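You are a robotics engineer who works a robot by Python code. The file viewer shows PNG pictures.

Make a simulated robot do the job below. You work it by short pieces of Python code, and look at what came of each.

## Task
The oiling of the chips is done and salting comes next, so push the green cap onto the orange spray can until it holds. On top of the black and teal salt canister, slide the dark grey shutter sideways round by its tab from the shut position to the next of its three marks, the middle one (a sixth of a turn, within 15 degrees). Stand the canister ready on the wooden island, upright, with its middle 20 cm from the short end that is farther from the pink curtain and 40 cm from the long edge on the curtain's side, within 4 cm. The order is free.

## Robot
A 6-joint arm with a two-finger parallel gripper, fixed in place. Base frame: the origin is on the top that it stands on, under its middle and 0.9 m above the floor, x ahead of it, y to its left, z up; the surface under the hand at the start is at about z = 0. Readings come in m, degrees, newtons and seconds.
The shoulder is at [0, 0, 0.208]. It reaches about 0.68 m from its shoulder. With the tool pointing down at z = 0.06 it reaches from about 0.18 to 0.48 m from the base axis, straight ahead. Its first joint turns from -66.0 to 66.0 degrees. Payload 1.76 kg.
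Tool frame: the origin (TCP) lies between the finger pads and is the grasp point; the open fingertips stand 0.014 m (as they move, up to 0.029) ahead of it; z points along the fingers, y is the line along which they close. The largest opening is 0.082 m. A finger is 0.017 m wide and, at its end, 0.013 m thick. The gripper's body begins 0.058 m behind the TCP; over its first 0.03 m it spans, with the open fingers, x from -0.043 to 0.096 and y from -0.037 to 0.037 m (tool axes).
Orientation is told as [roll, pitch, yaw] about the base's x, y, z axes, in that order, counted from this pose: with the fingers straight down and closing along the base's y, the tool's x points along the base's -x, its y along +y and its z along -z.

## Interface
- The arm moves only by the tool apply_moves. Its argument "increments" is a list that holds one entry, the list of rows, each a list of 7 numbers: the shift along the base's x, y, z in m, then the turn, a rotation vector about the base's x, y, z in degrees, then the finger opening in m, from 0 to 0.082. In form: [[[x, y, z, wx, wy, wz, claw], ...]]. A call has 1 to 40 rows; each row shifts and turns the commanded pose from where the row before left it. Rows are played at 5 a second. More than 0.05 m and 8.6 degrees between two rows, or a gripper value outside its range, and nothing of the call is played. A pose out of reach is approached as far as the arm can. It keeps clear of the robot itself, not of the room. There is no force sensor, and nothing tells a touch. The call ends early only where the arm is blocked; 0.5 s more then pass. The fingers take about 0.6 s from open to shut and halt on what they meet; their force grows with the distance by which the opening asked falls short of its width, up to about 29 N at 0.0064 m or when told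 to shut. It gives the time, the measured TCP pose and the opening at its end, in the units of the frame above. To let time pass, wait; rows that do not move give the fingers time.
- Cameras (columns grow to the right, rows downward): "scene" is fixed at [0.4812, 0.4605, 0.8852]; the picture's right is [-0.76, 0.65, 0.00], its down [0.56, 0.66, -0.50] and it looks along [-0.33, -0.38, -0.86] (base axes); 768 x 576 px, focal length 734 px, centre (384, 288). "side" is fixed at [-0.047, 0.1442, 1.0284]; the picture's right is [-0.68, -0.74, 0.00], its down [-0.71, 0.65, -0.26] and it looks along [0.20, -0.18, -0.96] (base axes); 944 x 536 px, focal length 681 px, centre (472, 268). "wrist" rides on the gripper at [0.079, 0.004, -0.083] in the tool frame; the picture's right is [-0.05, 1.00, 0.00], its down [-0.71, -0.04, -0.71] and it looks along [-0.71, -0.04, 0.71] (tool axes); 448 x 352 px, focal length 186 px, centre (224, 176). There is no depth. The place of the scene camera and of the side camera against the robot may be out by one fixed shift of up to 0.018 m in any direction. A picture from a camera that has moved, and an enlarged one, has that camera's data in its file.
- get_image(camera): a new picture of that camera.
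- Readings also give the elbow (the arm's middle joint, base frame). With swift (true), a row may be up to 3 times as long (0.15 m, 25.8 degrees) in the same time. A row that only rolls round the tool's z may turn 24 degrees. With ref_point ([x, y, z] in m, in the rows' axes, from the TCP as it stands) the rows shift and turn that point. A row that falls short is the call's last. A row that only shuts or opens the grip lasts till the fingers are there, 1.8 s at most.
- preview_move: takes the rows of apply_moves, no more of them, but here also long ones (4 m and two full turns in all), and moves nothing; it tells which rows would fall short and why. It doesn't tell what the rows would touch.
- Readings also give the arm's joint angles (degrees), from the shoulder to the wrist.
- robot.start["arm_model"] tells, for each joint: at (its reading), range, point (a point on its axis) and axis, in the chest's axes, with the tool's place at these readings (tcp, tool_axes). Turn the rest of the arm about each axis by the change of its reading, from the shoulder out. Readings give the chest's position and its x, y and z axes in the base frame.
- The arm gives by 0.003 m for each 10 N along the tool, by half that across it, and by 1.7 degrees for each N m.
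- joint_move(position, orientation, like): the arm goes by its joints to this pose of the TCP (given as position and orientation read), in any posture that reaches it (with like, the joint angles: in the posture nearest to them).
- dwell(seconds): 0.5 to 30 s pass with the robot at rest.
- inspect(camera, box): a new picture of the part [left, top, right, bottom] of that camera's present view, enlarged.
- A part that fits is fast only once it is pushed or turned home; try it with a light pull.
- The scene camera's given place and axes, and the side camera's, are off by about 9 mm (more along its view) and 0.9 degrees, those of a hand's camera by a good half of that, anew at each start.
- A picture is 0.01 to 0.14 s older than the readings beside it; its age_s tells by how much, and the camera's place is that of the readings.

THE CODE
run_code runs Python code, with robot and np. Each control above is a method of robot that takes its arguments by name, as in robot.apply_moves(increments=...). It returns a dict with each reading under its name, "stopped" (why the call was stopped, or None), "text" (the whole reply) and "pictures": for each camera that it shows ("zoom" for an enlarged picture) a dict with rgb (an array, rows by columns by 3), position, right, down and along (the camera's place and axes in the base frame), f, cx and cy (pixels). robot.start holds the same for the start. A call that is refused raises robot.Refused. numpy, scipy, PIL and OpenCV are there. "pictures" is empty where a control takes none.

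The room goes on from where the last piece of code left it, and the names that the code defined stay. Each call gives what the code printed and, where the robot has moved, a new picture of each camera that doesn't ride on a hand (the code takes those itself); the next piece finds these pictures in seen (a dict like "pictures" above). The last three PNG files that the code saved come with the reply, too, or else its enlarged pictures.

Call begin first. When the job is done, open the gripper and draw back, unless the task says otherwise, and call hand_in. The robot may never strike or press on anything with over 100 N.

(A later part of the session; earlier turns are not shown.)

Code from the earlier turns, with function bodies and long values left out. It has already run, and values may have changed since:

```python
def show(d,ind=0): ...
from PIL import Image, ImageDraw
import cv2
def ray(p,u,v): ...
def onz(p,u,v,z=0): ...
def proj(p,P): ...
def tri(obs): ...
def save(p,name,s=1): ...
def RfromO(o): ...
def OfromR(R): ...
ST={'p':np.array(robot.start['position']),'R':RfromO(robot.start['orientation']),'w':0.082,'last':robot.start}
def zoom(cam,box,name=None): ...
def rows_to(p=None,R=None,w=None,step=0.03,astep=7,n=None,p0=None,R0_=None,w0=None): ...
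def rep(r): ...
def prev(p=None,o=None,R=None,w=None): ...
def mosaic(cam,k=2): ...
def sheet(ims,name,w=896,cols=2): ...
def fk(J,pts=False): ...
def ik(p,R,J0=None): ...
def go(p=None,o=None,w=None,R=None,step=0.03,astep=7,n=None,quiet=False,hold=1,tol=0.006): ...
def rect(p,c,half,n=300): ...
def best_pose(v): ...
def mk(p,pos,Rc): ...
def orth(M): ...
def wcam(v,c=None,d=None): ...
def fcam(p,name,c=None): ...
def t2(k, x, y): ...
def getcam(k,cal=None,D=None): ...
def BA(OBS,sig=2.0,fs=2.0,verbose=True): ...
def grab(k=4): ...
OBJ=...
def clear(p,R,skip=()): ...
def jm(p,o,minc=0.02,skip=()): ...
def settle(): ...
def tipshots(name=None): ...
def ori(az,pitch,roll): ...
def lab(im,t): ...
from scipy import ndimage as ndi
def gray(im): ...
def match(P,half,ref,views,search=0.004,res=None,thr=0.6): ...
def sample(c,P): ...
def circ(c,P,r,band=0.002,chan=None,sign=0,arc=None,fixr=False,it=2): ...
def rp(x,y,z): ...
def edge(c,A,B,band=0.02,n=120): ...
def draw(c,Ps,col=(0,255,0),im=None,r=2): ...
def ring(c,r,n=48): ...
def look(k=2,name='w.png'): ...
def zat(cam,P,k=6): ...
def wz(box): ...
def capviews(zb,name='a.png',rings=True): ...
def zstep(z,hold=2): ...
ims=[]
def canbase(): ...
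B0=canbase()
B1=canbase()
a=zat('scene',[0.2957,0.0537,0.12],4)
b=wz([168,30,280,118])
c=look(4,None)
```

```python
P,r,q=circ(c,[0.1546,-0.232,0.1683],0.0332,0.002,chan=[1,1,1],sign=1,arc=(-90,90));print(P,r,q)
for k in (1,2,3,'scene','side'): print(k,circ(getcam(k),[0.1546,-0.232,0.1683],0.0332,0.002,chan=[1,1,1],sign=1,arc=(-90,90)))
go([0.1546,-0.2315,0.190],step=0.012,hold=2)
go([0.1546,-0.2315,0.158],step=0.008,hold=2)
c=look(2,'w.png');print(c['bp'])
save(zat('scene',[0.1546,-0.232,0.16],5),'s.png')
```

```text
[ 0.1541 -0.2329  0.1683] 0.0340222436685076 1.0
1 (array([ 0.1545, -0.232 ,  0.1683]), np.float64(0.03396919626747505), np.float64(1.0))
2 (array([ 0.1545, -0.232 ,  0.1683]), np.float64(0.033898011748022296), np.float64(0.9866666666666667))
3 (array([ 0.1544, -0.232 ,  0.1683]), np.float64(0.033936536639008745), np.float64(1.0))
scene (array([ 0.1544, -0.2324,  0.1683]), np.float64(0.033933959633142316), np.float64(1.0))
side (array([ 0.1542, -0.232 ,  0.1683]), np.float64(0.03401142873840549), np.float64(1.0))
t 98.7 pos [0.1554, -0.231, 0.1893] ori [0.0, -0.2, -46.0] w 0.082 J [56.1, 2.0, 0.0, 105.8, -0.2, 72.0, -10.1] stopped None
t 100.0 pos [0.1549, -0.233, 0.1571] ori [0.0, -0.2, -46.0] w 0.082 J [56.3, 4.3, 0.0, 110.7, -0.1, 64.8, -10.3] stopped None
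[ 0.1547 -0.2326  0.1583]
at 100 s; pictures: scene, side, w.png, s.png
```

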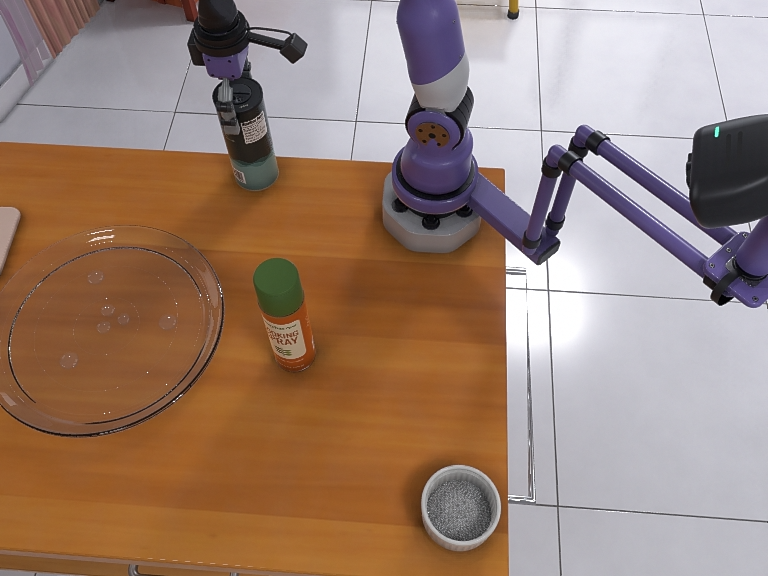

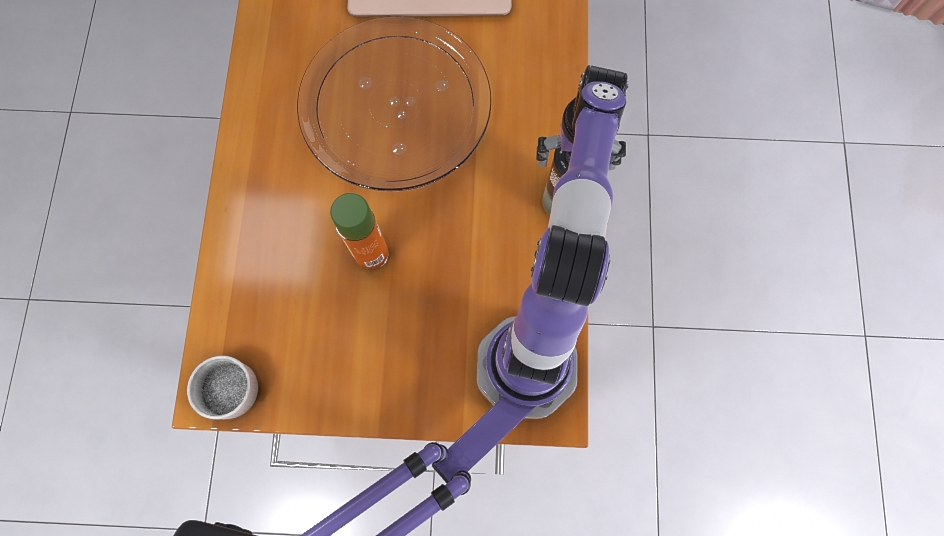

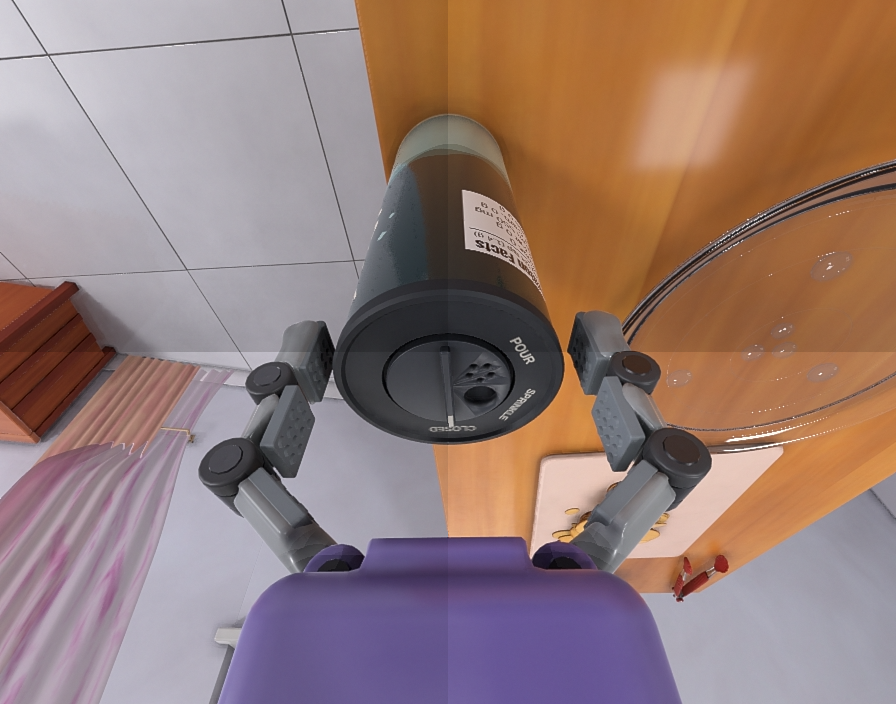

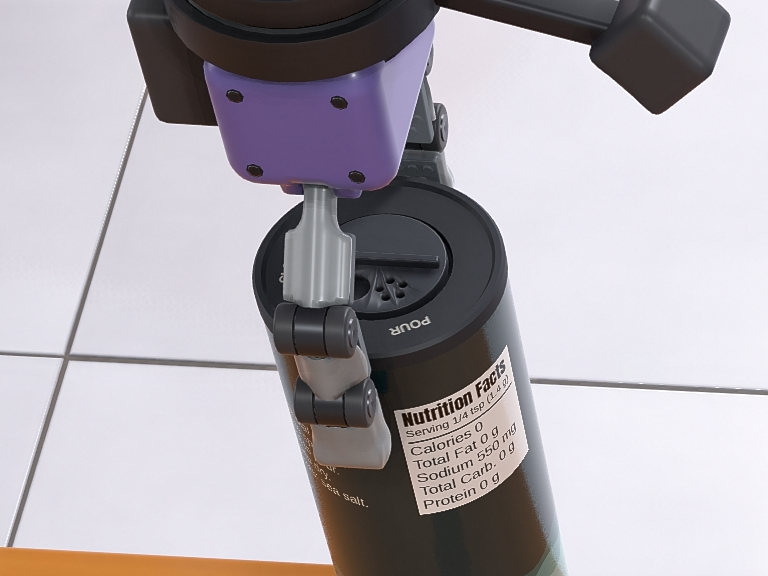

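```python
go(w=0.072,hold=3);go(w=0.066,hold=3);go(w=0.052,hold=4)
a=wz([150,110,300,228])
go([0.1546,-0.2315,0.166],step=0.004,hold=3)
b=wz([150,110,300,228])
go([0.165,-0.215,0.185],step=0.008,hold=3)
d=wz([150,110,300,228])
sheet([a,b,d],'a.png',w=600,cols=3)
```

```text
t 101.4 pos [0.1549, -0.2329, 0.157] ori [0.0, -0.2, -46.0] w 0.0719 J [56.3, 4.2, 0.0, 110.7, -0.1, 64.8, -10.2] stopped None
t 102.8 pos [0.155, -0.2326, 0.1575] ori [-0.4, -0.3, -46.1] w 0.0676 J [55.8, 4.1, 0.0, 110.8, 0.8, 64.8, -10.5] stopped None
t 104.4 pos [0.1549, -0.2328, 0.1575] ori [0.0, -0.2, -46.1] w 0.0676 J [56.2, 4.2, 0.0, 110.7, 0.0, 64.9, -10.2] stopped None
t 105.7 pos [0.1553, -0.2312, 0.167] ori [0.1, -0.2, -46.1] w 0.0676 J [56.4, 3.5, 0.0, 109.6, -0.3, 66.7, -10.1] stopped None
t 107.2 pos [0.1645, -0.2148, 0.1858] ori [0.1, -0.2, -46.1] w 0.0676 J [52.7, 0.4, 0.0, 108.6, -0.3, 70.8, -6.3] stopped None
at 107 s; pictures: scene, side, a.png
```

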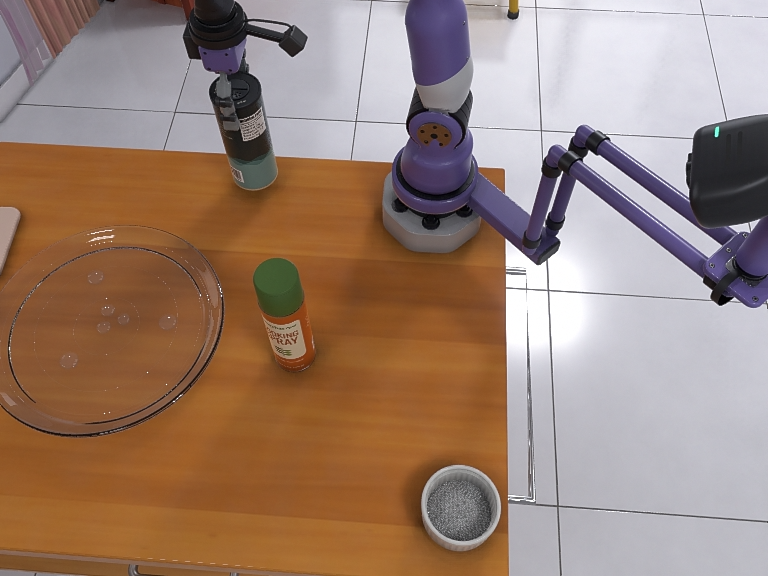

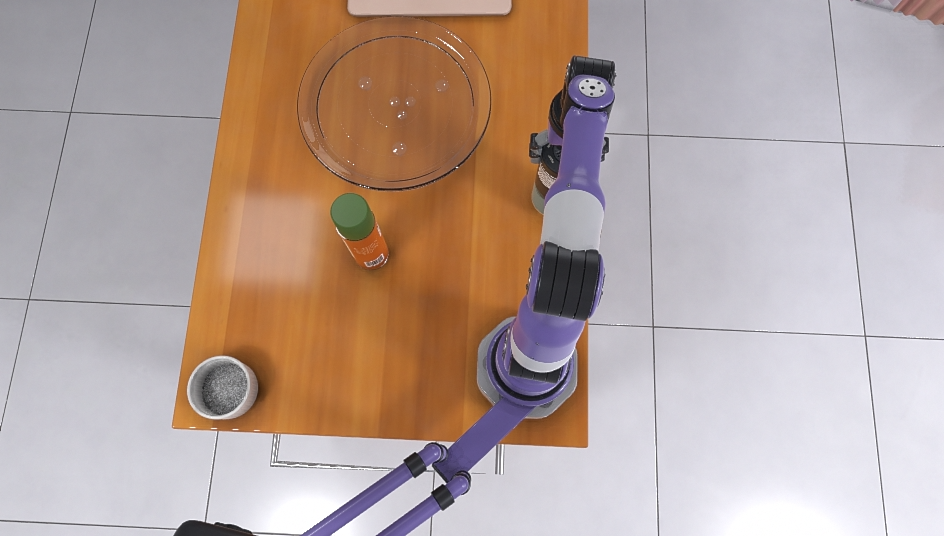

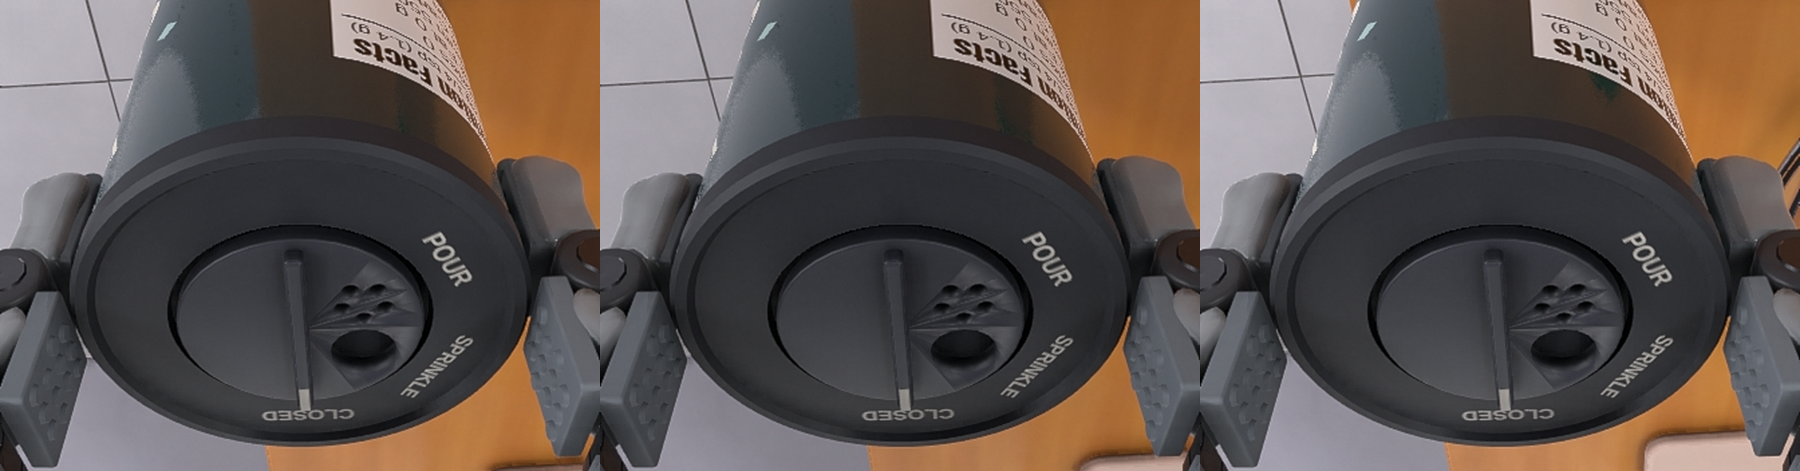

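```python
OBJ.pop('salt')
path=[[0.19,-0.14,0.222],[0.195,-0.02,0.222],[0.19,0.08,0.222],[0.22,0.145,0.222],[0.2812,0.1517,0.222]]
for p in path: print(ik(np.array(p),ST['R']).round(1),clear(np.array(p),ST['R']),np.hypot(p[0]-0.2957,p[1]-0.0537))
for p in path: go(p,step=0.012,hold=0,tol=0.01)
go(hold=3)
d=wz([150,110,300,228]);sheet([a,d],'a.png',w=600,cols=2)
```

```text
[ 36.4  -9.5   0.  110.4   0.   79.1   9.4] {'table': np.float64(0.193), 'can': np.float64(0.13843516932820324), 'tray': np.float64(0.171480961753219), 'ramekin': np.float64(0.4304481350766299)} 0.22066304629457106
[  5.8 -19.6   0.  119.2   0.   80.5  39.9] {'table': np.float64(0.193), 'can': np.float64(0.041882674071641104), 'tray': np.float64(0.19048794588708295), 'ramekin': np.float64(0.31903428986916027)} 0.12478854114060314
[-22.8 -17.    0.  117.1   0.   80.   68.6] {'table': np.float64(0.193), 'can': np.float64(0.05638078248648587), 'tray': np.float64(0.23597978710307788), 'ramekin': np.float64(0.2345520613697688)} 0.10892281670981523
[-33.4  -2.7   0.  103.6   0.   79.1  79.2] {'table': np.float64(0.193), 'can': np.float64(0.0824314368155301), 'tray': np.float64(0.2552238260491169), 'ramekin': np.float64(0.18126407755461998)} 0.11860092748372586
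[-28.4  11.2   0.   87.4   0.   81.4  74.1] {'table': np.float64(0.193), 'can': np.float64(0.04422613111942869), 'tray': np.float64(0.2283311970688872), 'ramekin': np.float64(0.1765571016019168)} 0.09906689659013247
t 109.2 pos [0.1895, -0.1379, 0.2232] ori [0.1, -0.3, -46.1] w 0.0676 J [36.3, -10.0, 0.0, 110.7, -0.1, 79.0, 9.9] stopped None
t 111.9 pos [0.1941, -0.0215, 0.2222] ori [0.1, -0.2, -46.1] w 0.0676 J [5.7, -19.8, 0.0, 119.3, 0.4, 80.2, 39.9] stopped None
t 114.1 pos [0.1899, 0.0794, 0.2219] ori [0.1, -0.2, -46.1] w 0.0676 J [-23.3, -17.1, 0.0, 117.0, 1.1, 79.9, 68.2] stopped None
t 115.8 pos [0.2207, 0.1454, 0.2228] ori [0.1, -0.2, -46.1] w 0.0676 J [-33.7, -2.7, 0.0, 103.4, 1.1, 79.1, 78.6] stopped None
t 117.5 pos [0.2811, 0.1516, 0.222] ori [0.1, -0.2, -46.1] w 0.0676 J [-28.5, 11.0, 0.0, 87.6, 1.2, 81.2, 73.3] stopped None
t 118.3 pos [0.2809, 0.1517, 0.2221] ori [0.1, -0.2, -46.1] w 0.0676 J [-28.6, 11.0, 0.0, 87.6, 1.2, 81.2, 73.4] stopped None
at 118 s; pictures: scene, side, a.png
```

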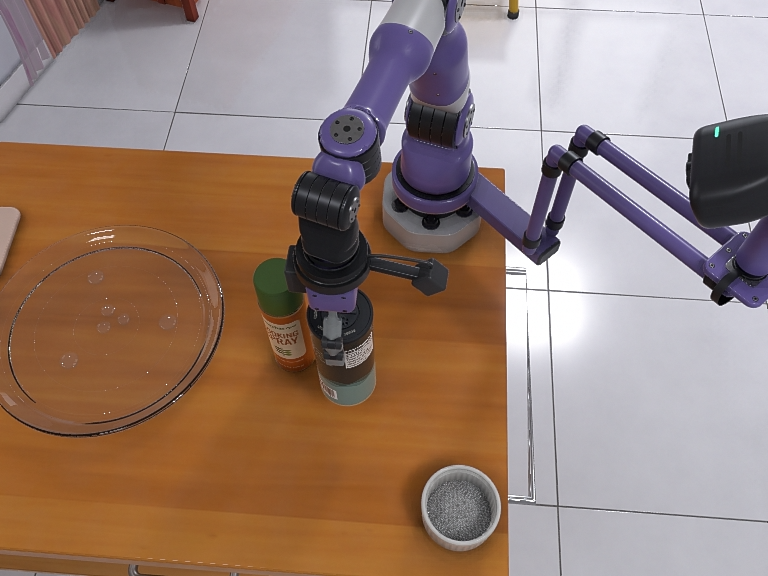

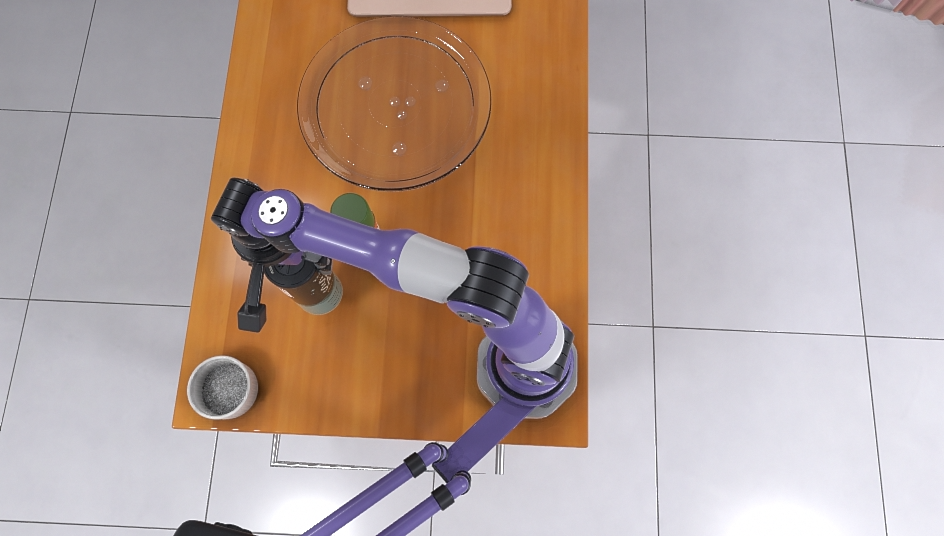

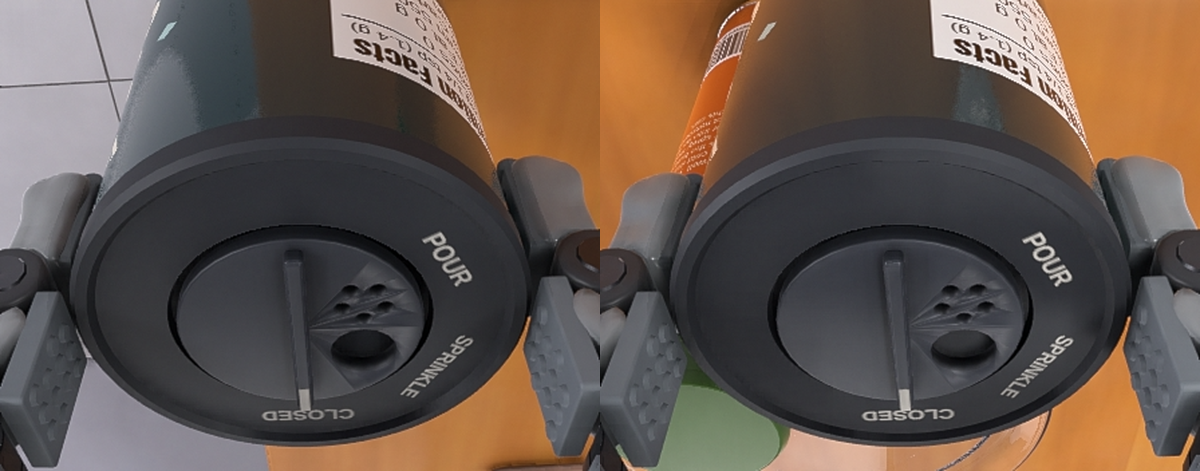

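```python
go([0.2812,0.1517,0.166],step=0.008)
for z in (0.161,0.159,0.157): zstep(z)
go(w=0.072,hold=3);go(w=0.082,hold=3)
go([0.2812,0.1517,0.225],step=0.01,hold=2)
c=look(4,None);print(c['bp'])
Image.fromarray(c['rgb'][100:1000,400:1400]).save('w.png')
print(circ(c,[0.2812,0.1517,0.1683],0.034,0.002,chan=[1,1,1],sign=1,arc=(-90,90)))
```

```text
t 120.0 pos [0.2809, 0.1516, 0.1657] ori [0.1, -0.2, -46.1] w 0.0676 J [-28.6, 13.3, 0.0, 97.6, 0.6, 68.9, 74.1] stopped None
cmd 0.1610 read [0.2821, 0.1523, 0.162] fk [0.2821 0.1513 0.1613] lag 0.6 mm ori [0.1, -0.2, -46.1] w 0.0676
cmd 0.1590 read [0.282, 0.151, 0.1594] fk [0.282  0.1512 0.1595] lag 0.4 mm ori [0.1, -0.2, -46.1] w 0.0676
cmd 0.1570 read [0.2817, 0.1506, 0.1589] fk [0.2818 0.1509 0.1589] lag 1.9 mm ori [0.3, -0.2, -46.0] w 0.0676
t 123.9 pos [0.2828, 0.1503, 0.1569] ori [-0.2, -0.2, -46.1] w 0.0723 J [-28.5, 14.2, 0.0, 98.5, 0.8, 67.4, 73.8] stopped None
t 125.3 pos [0.2827, 0.1502, 0.1569] ori [0.3, -0.3, -46.0] w 0.082 J [-28.3, 13.8, 0.0, 99.1, 0.3, 66.8, 74.1] stopped None
t 127.2 pos [0.2814, 0.1506, 0.2248] ori [0.3, -0.3, -46.0] w 0.082 J [-28.4, 10.8, 0.0, 86.9, 0.8, 81.9, 73.6] stopped None
[0.2813 0.1508 0.2259]
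(array([0.2819, 0.1523, 0.1683]), np.float64(0.03389602448779427), np.float64(0.9333333333333333))
at 127 s; pictures: scene, side, w.png
```

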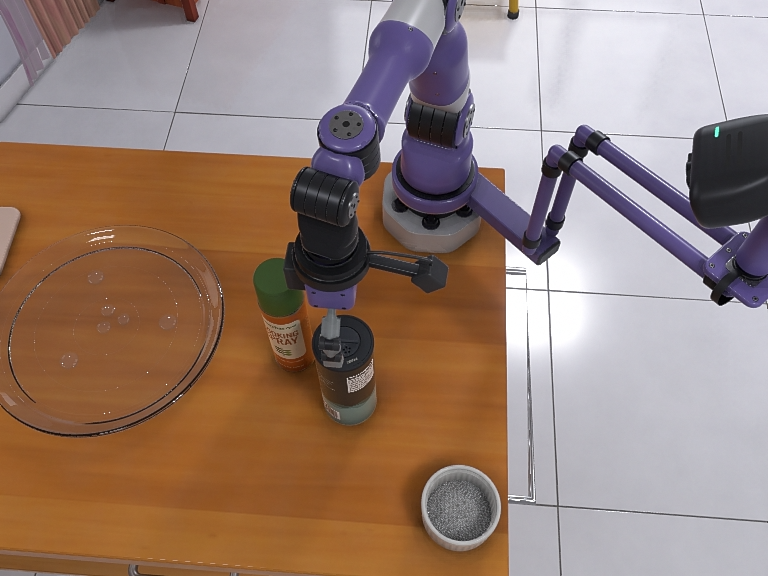

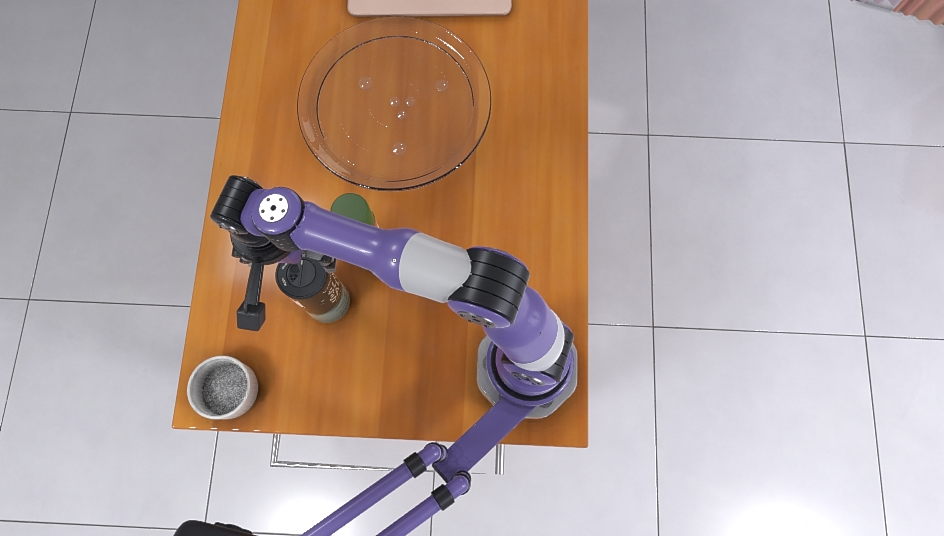

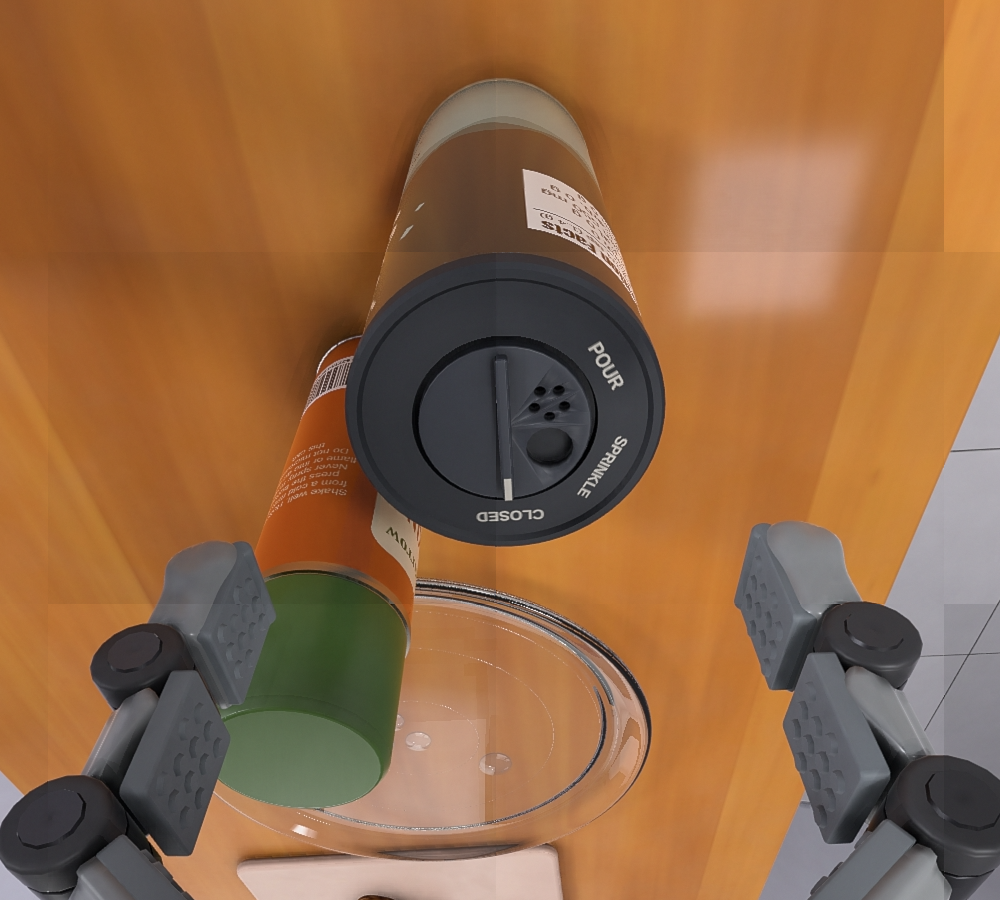

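```python
SC=np.array([0.2819,0.1523,0.1683]);OBJ['salt']=[0.2819,0.1523,0.034,0.173]
Ref=rect(getcam(1),[0.1545,-0.232,0.1683],0.04,400)
im=rect(c,SC,0.04,400);im2=rect(c,[*SC[:2],0.1726],0.04,400)
def ribang(c,C):
    n=400;im=rect(c,[C[0],C[1],0.1726],0.02,n);g=gray(im);yy,xx=np.mgrid[:n,:n];X=(xx+.5-n/2)*0.04/n;Y=-(yy+.5-n/2)*0.04/n
    m=(np.hypot(X,Y)<0.0185)&(np.hypot(X,Y)>0.010);thr=(g[m].max()+np.median(g[m]))/2;m&=g>thr
    l,k=ndi.label(m);j=np.argmax(ndi.sum(m,l,range(1,k+1)))+1;m=l==j
    return np.degrees(np.arctan2(Y[m].mean(),X[m].mean())),np.hypot(Y[m].mean(),X[m].mean())
print(ribang(getcam(1),[0.1545,-0.232]),ribang(c,SC))
sheet([Ref,im,im2],'a.png',w=500,cols=3)
go(w=0.011,hold=4)
go([0.2819,0.1523,0.207],[0,0,-45.5],step=0.006,hold=2)
def shviews(name='b.png'):
    cs=[wz([187,118,262,177]),zat('scene',SC+[0,0,0.012],8),zat('side',SC+[0,0,0.012],8)]
    sheet(cs,name,w=900,cols=2);return cs
cs=shviews();print(cs[0]['bp'])
```

```text
(np.float64(-45.799323761920014), np.float64(0.013834960067797894)) (np.float64(-45.33344726847642), np.float64(0.013688514133817926))
t 129.2 pos [0.2812, 0.1511, 0.2248] ori [0.0, -0.2, -46.0] w 0.0108 J [-28.7, 11.1, 0.0, 86.6, 1.6, 82.3, 73.1] stopped None
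t 130.5 pos [0.2827, 0.1508, 0.2073] ori [0.1, -0.2, -45.5] w 0.0108 J [-28.5, 11.7, 0.0, 90.2, 1.0, 78.2, 73.0] stopped None
[0.2824 0.1512 0.2072]
at 131 s; pictures: scene, side, a.png, b.png
```

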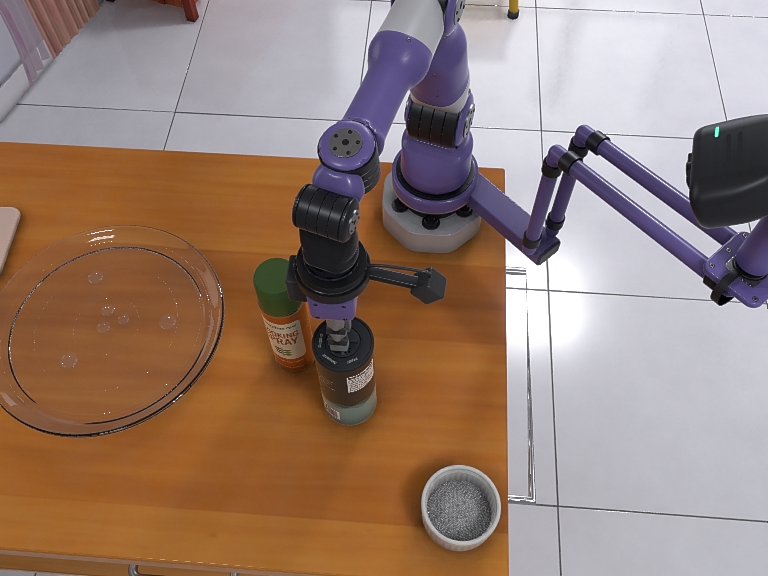

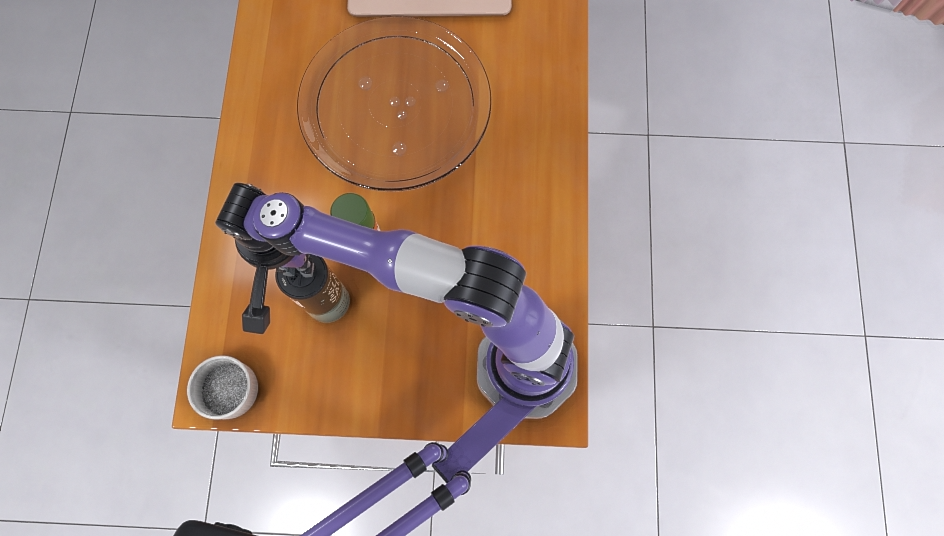

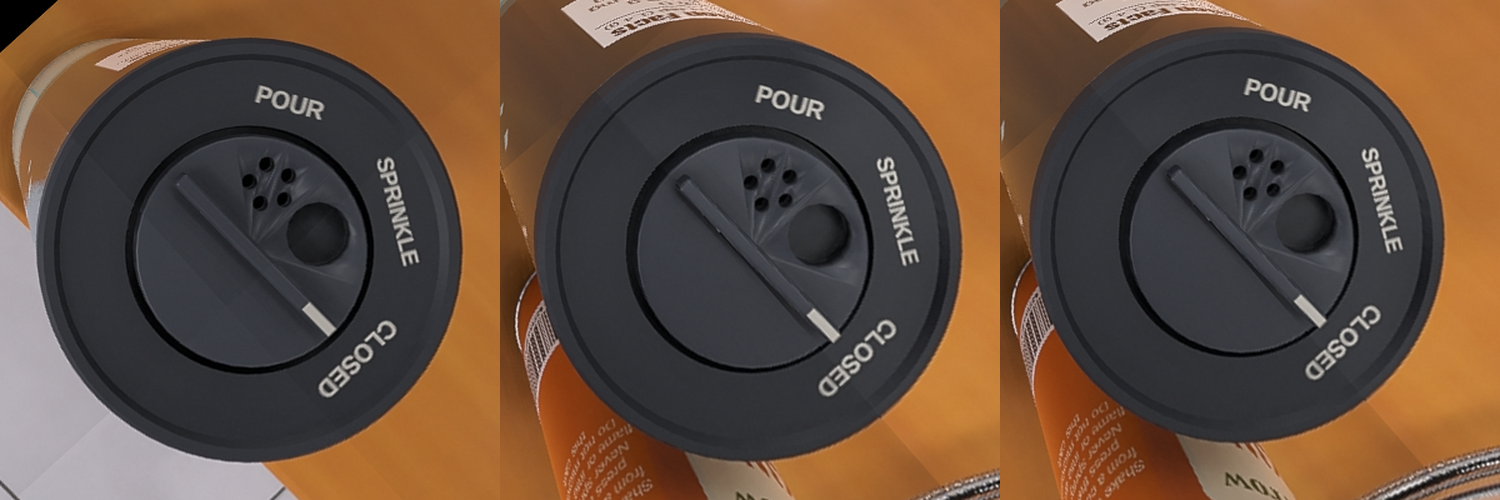

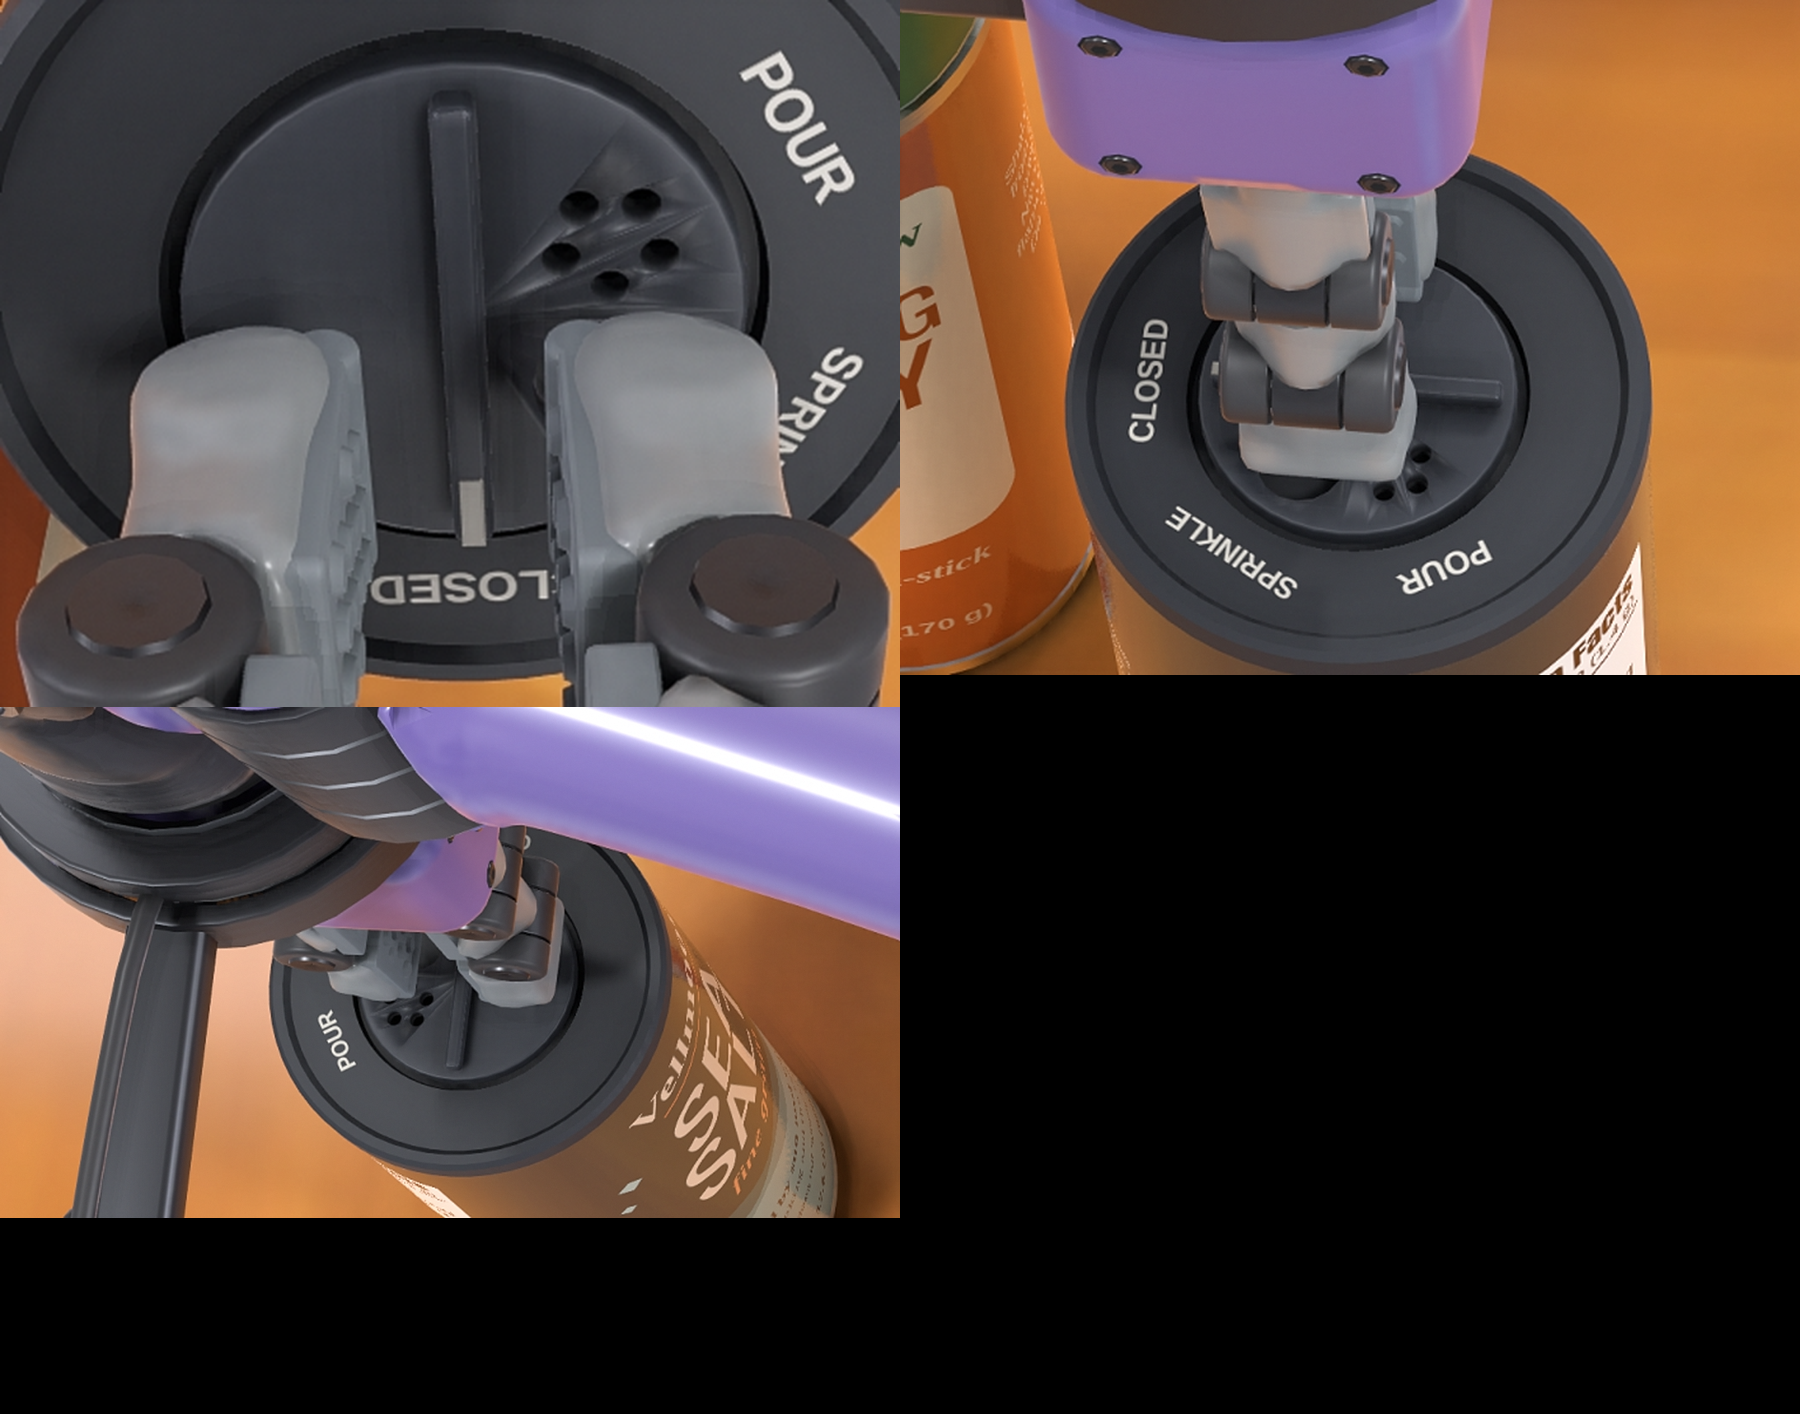

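```python
def rel():
    c=wz([168,88,280,176])
    P,r,q=circ(c,SC,0.0199,0.0012,chan=[1,1,1],sign=1,arc=(80,280))
    print('ring',P,round(r,4),q,'tcp',c['bp'],'offset mm',((P-c['bp'])*1000).round(1)); return c,P-c['bp']
for k in (1,2,3): print(circ(getcam(k),[0.1545,-0.232,0.1683],0.0199,0.0012,chan=[1,1,1],sign=1))
c,off=rel()
go(ST['p']+[off[0],off[1],-0.004],n=3,hold=2)
c,off=rel()
ims=[]
for z in [0.201,0.200,0.199,0.198,0.197]:
    zstep(z); c,off=rel(); ims.append(lab(c['rgb'],z))
sheet(ims,'a.png',w=600,cols=3)
```

```text
(array([ 0.1544, -0.232 ,  0.1683]), np.float64(0.0198930679247509), np.float64(1.0))
(array([ 0.1544, -0.2321,  0.1683]), np.float64(0.019837208810445973), np.float64(1.0))
(array([ 0.1545, -0.232 ,  0.1683]), np.float64(0.01987321852331179), np.float64(1.0))
ring [0.282  0.1525 0.1683] 0.0198 0.98 tcp [0.2824 0.1512 0.2072] offset mm [ -0.3   1.3 -38.9]
t 131.6 pos [0.2826, 0.1532, 0.2031] ori [0.1, -0.2, -45.5] w 0.0108 J [-28.7, 11.9, 0.0, 90.8, 1.0, 77.3, 73.2] stopped None
ring [0.2819 0.1525 0.1683] 0.0199 0.8933333333333333 tcp [0.282  0.1528 0.2032] offset mm [ -0.1  -0.3 -34.9]
cmd 0.2010 read [0.2809, 0.1523, 0.2011] fk [0.2821 0.1527 0.2013] lag 0.2 mm ori [0.1, -0.2, -45.5] w 0.0108
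ring [0.2815 0.1521 0.1683] 0.0199 0.8866666666666667 tcp [0.2817 0.1524 0.2015] offset mm [ -0.2  -0.3 -33.2]
cmd 0.2000 read [0.2823, 0.152, 0.2003] fk [0.282  0.1526 0.2005] lag 0.4 mm ori [0.1, -0.2, -45.5] w 0.0108
ring [0.2823 0.1523 0.1683] 0.0199 0.8933333333333333 tcp [0.2825 0.1526 0.2005] offset mm [ -0.1  -0.3 -32.2]
cmd 0.1990 read [0.2826, 0.154, 0.201] fk [0.2819 0.1526 0.199 ] lag 1.0 mm ori [0.1, -0.2, -45.5] w 0.0108
ring [0.2825 0.1525 0.1683] 0.0201 0.8666666666666667 tcp [0.2822 0.1532 0.2002] offset mm [  0.2  -0.7 -31.9]
cmd 0.1980 read [0.2828, 0.1527, 0.1993] fk [0.2824 0.1528 0.1986] lag 1.0 mm ori [0.1, -0.2, -45.5] w 0.0108
ring [0.2825 0.1524 0.1683] 0.02 0.8866666666666667 tcp [0.2825 0.1528 0.1987] offset mm [  0.   -0.4 -30.4]
cmd 0.1970 read [0.2815, 0.1527, 0.1983] fk [0.2823 0.1528 0.1977] lag 1.0 mm ori [0.1, -0.2, -45.5] w 0.0108
ring [0.2819 0.1526 0.1683] 0.02 0.8733333333333333 tcp [0.2819 0.1531 0.1979] offset mm [  0.   -0.5 -29.6]
at 136 s; pictures: scene, side, a.png
```

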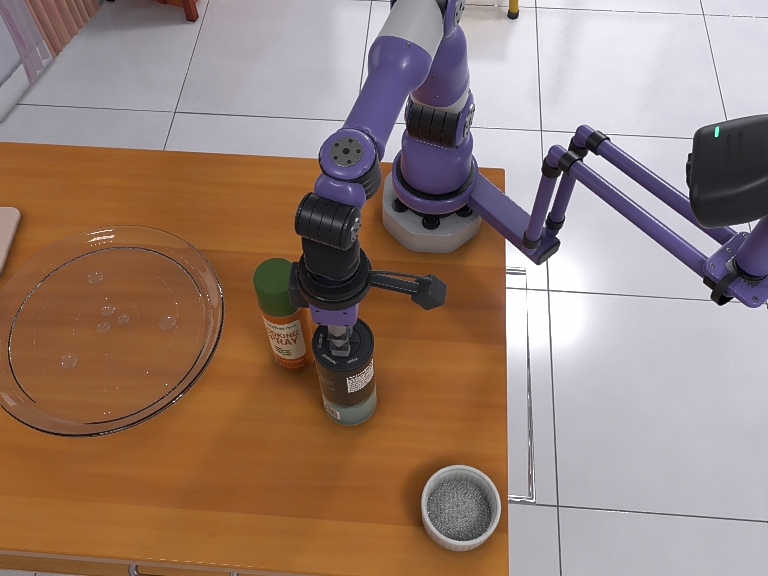

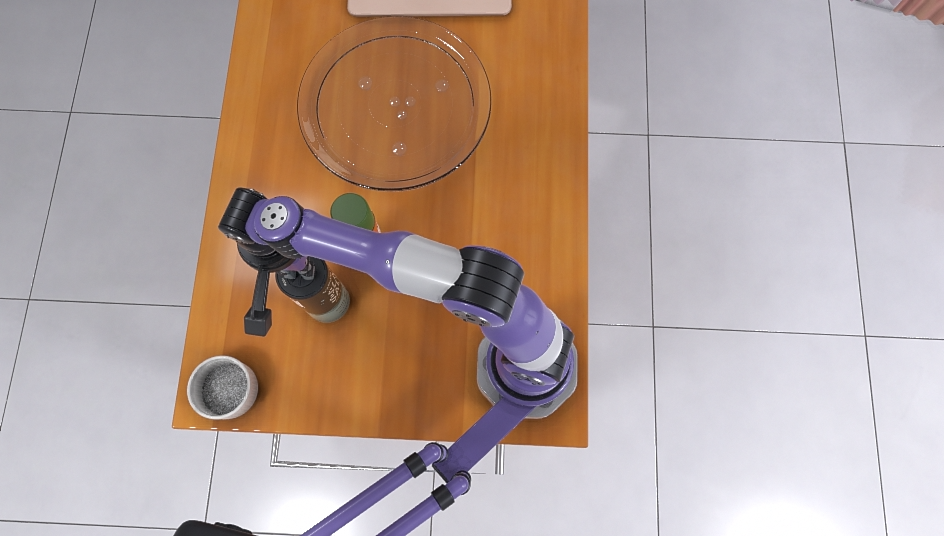

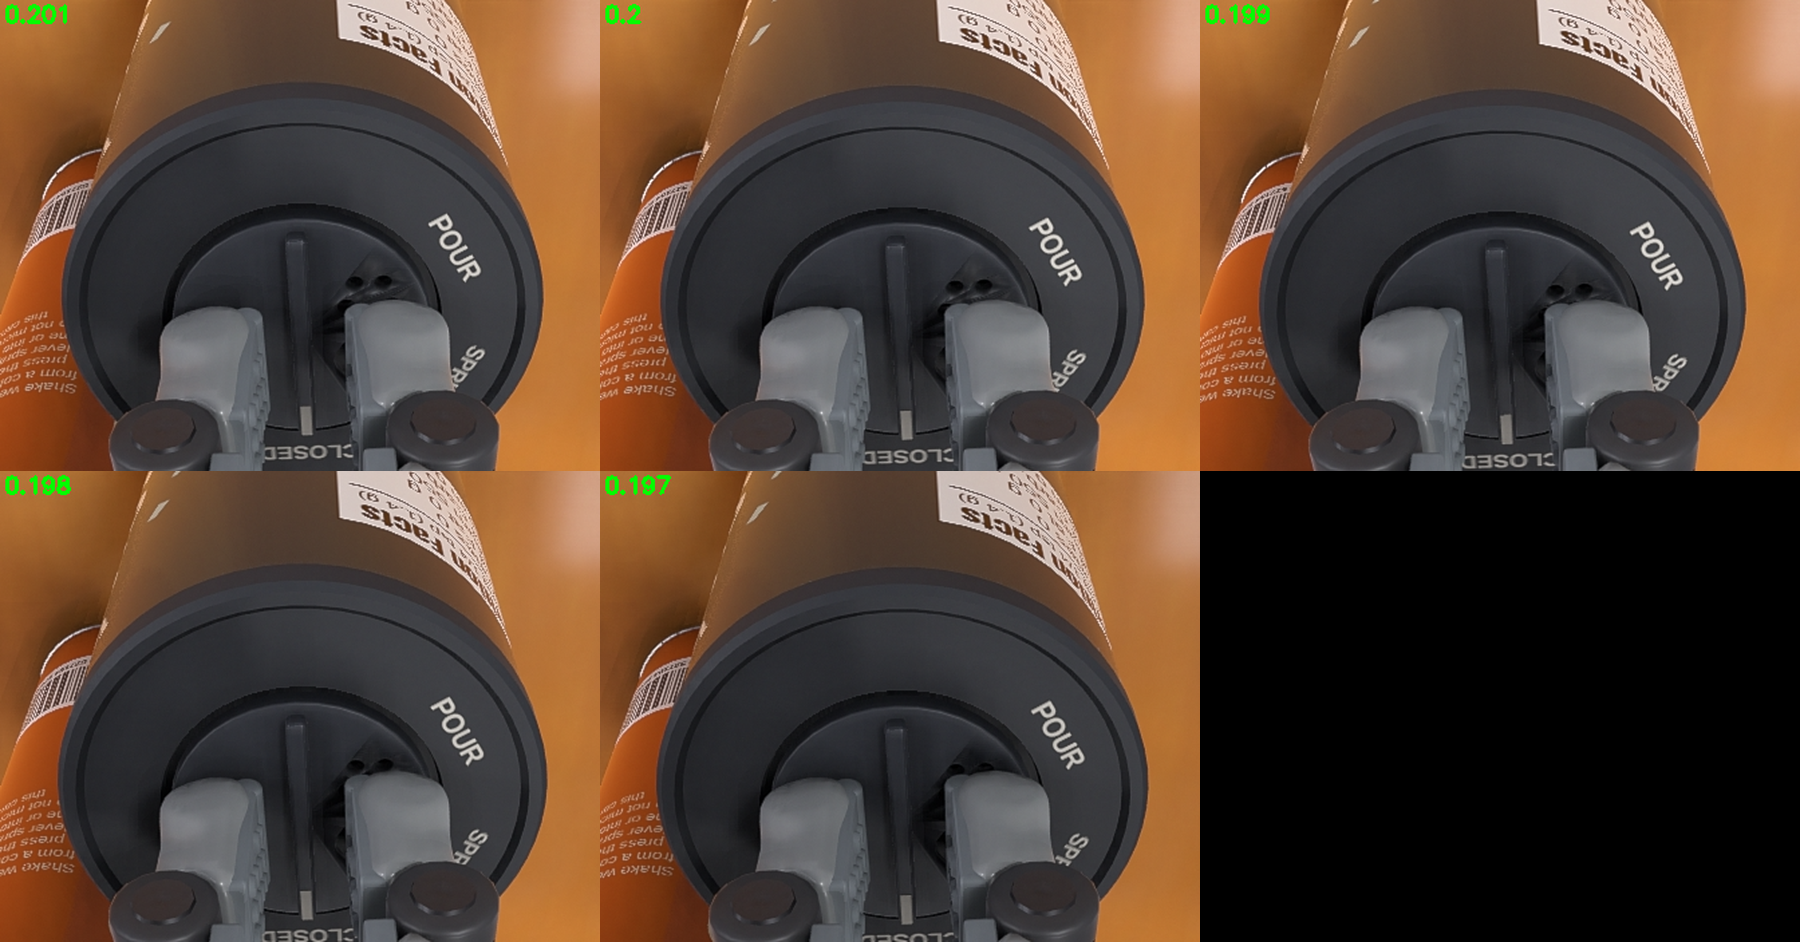

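```python
def shift(a,b,box=(315,150,370,230)):
    x0,y0,x1,y1=box;T=gray(a['rgb'])[y0:y1,x0:x1];s=20;I=gray(b['rgb'])[y0-s:y1+s,x0-s:x1+s]
    m=cv2.matchTemplate(I,T,cv2.TM_CCOEFF_NORMED);_,mx,_,(x,y)=cv2.minMaxLoc(m)
    dx=0.5*(m[y,x-1]-m[y,x+1])/(m[y,x-1]-2*m[y,x]+m[y,x+1]); dy=0.5*(m[y-1,x]-m[y+1,x])/(m[y-1,x]-2*m[y,x]+m[y+1,x])
    return round(float(x+dx-s),2),round(float(y+dy-s),2),round(mx,2)
prevc=c;ims=[]
for z in [0.1962,0.1954,0.1946,0.1938]:
    zstep(z); c,off=rel(); s=shift(prevc,c);print('shift',s); prevc=c; ims.append(lab(c['rgb'],z))
    if s[1]<1.2: break
sheet(ims,'a.png',w=600,cols=3)
cs=shviews()
```

```text
cmd 0.1962 read [0.2815, 0.1527, 0.1982] fk [0.2822 0.1522 0.1973] lag 1.6 mm ori [0.1, -0.2, -45.5] w 0.0108
ring [0.2819 0.1524 0.1683] 0.0201 0.8733333333333333 tcp [0.2818 0.1529 0.1976] offset mm [  0.   -0.5 -29.3]
shift (0.02, 0.42, 0.96)
at 137 s; pictures: scene, side, a.png, b.png
```

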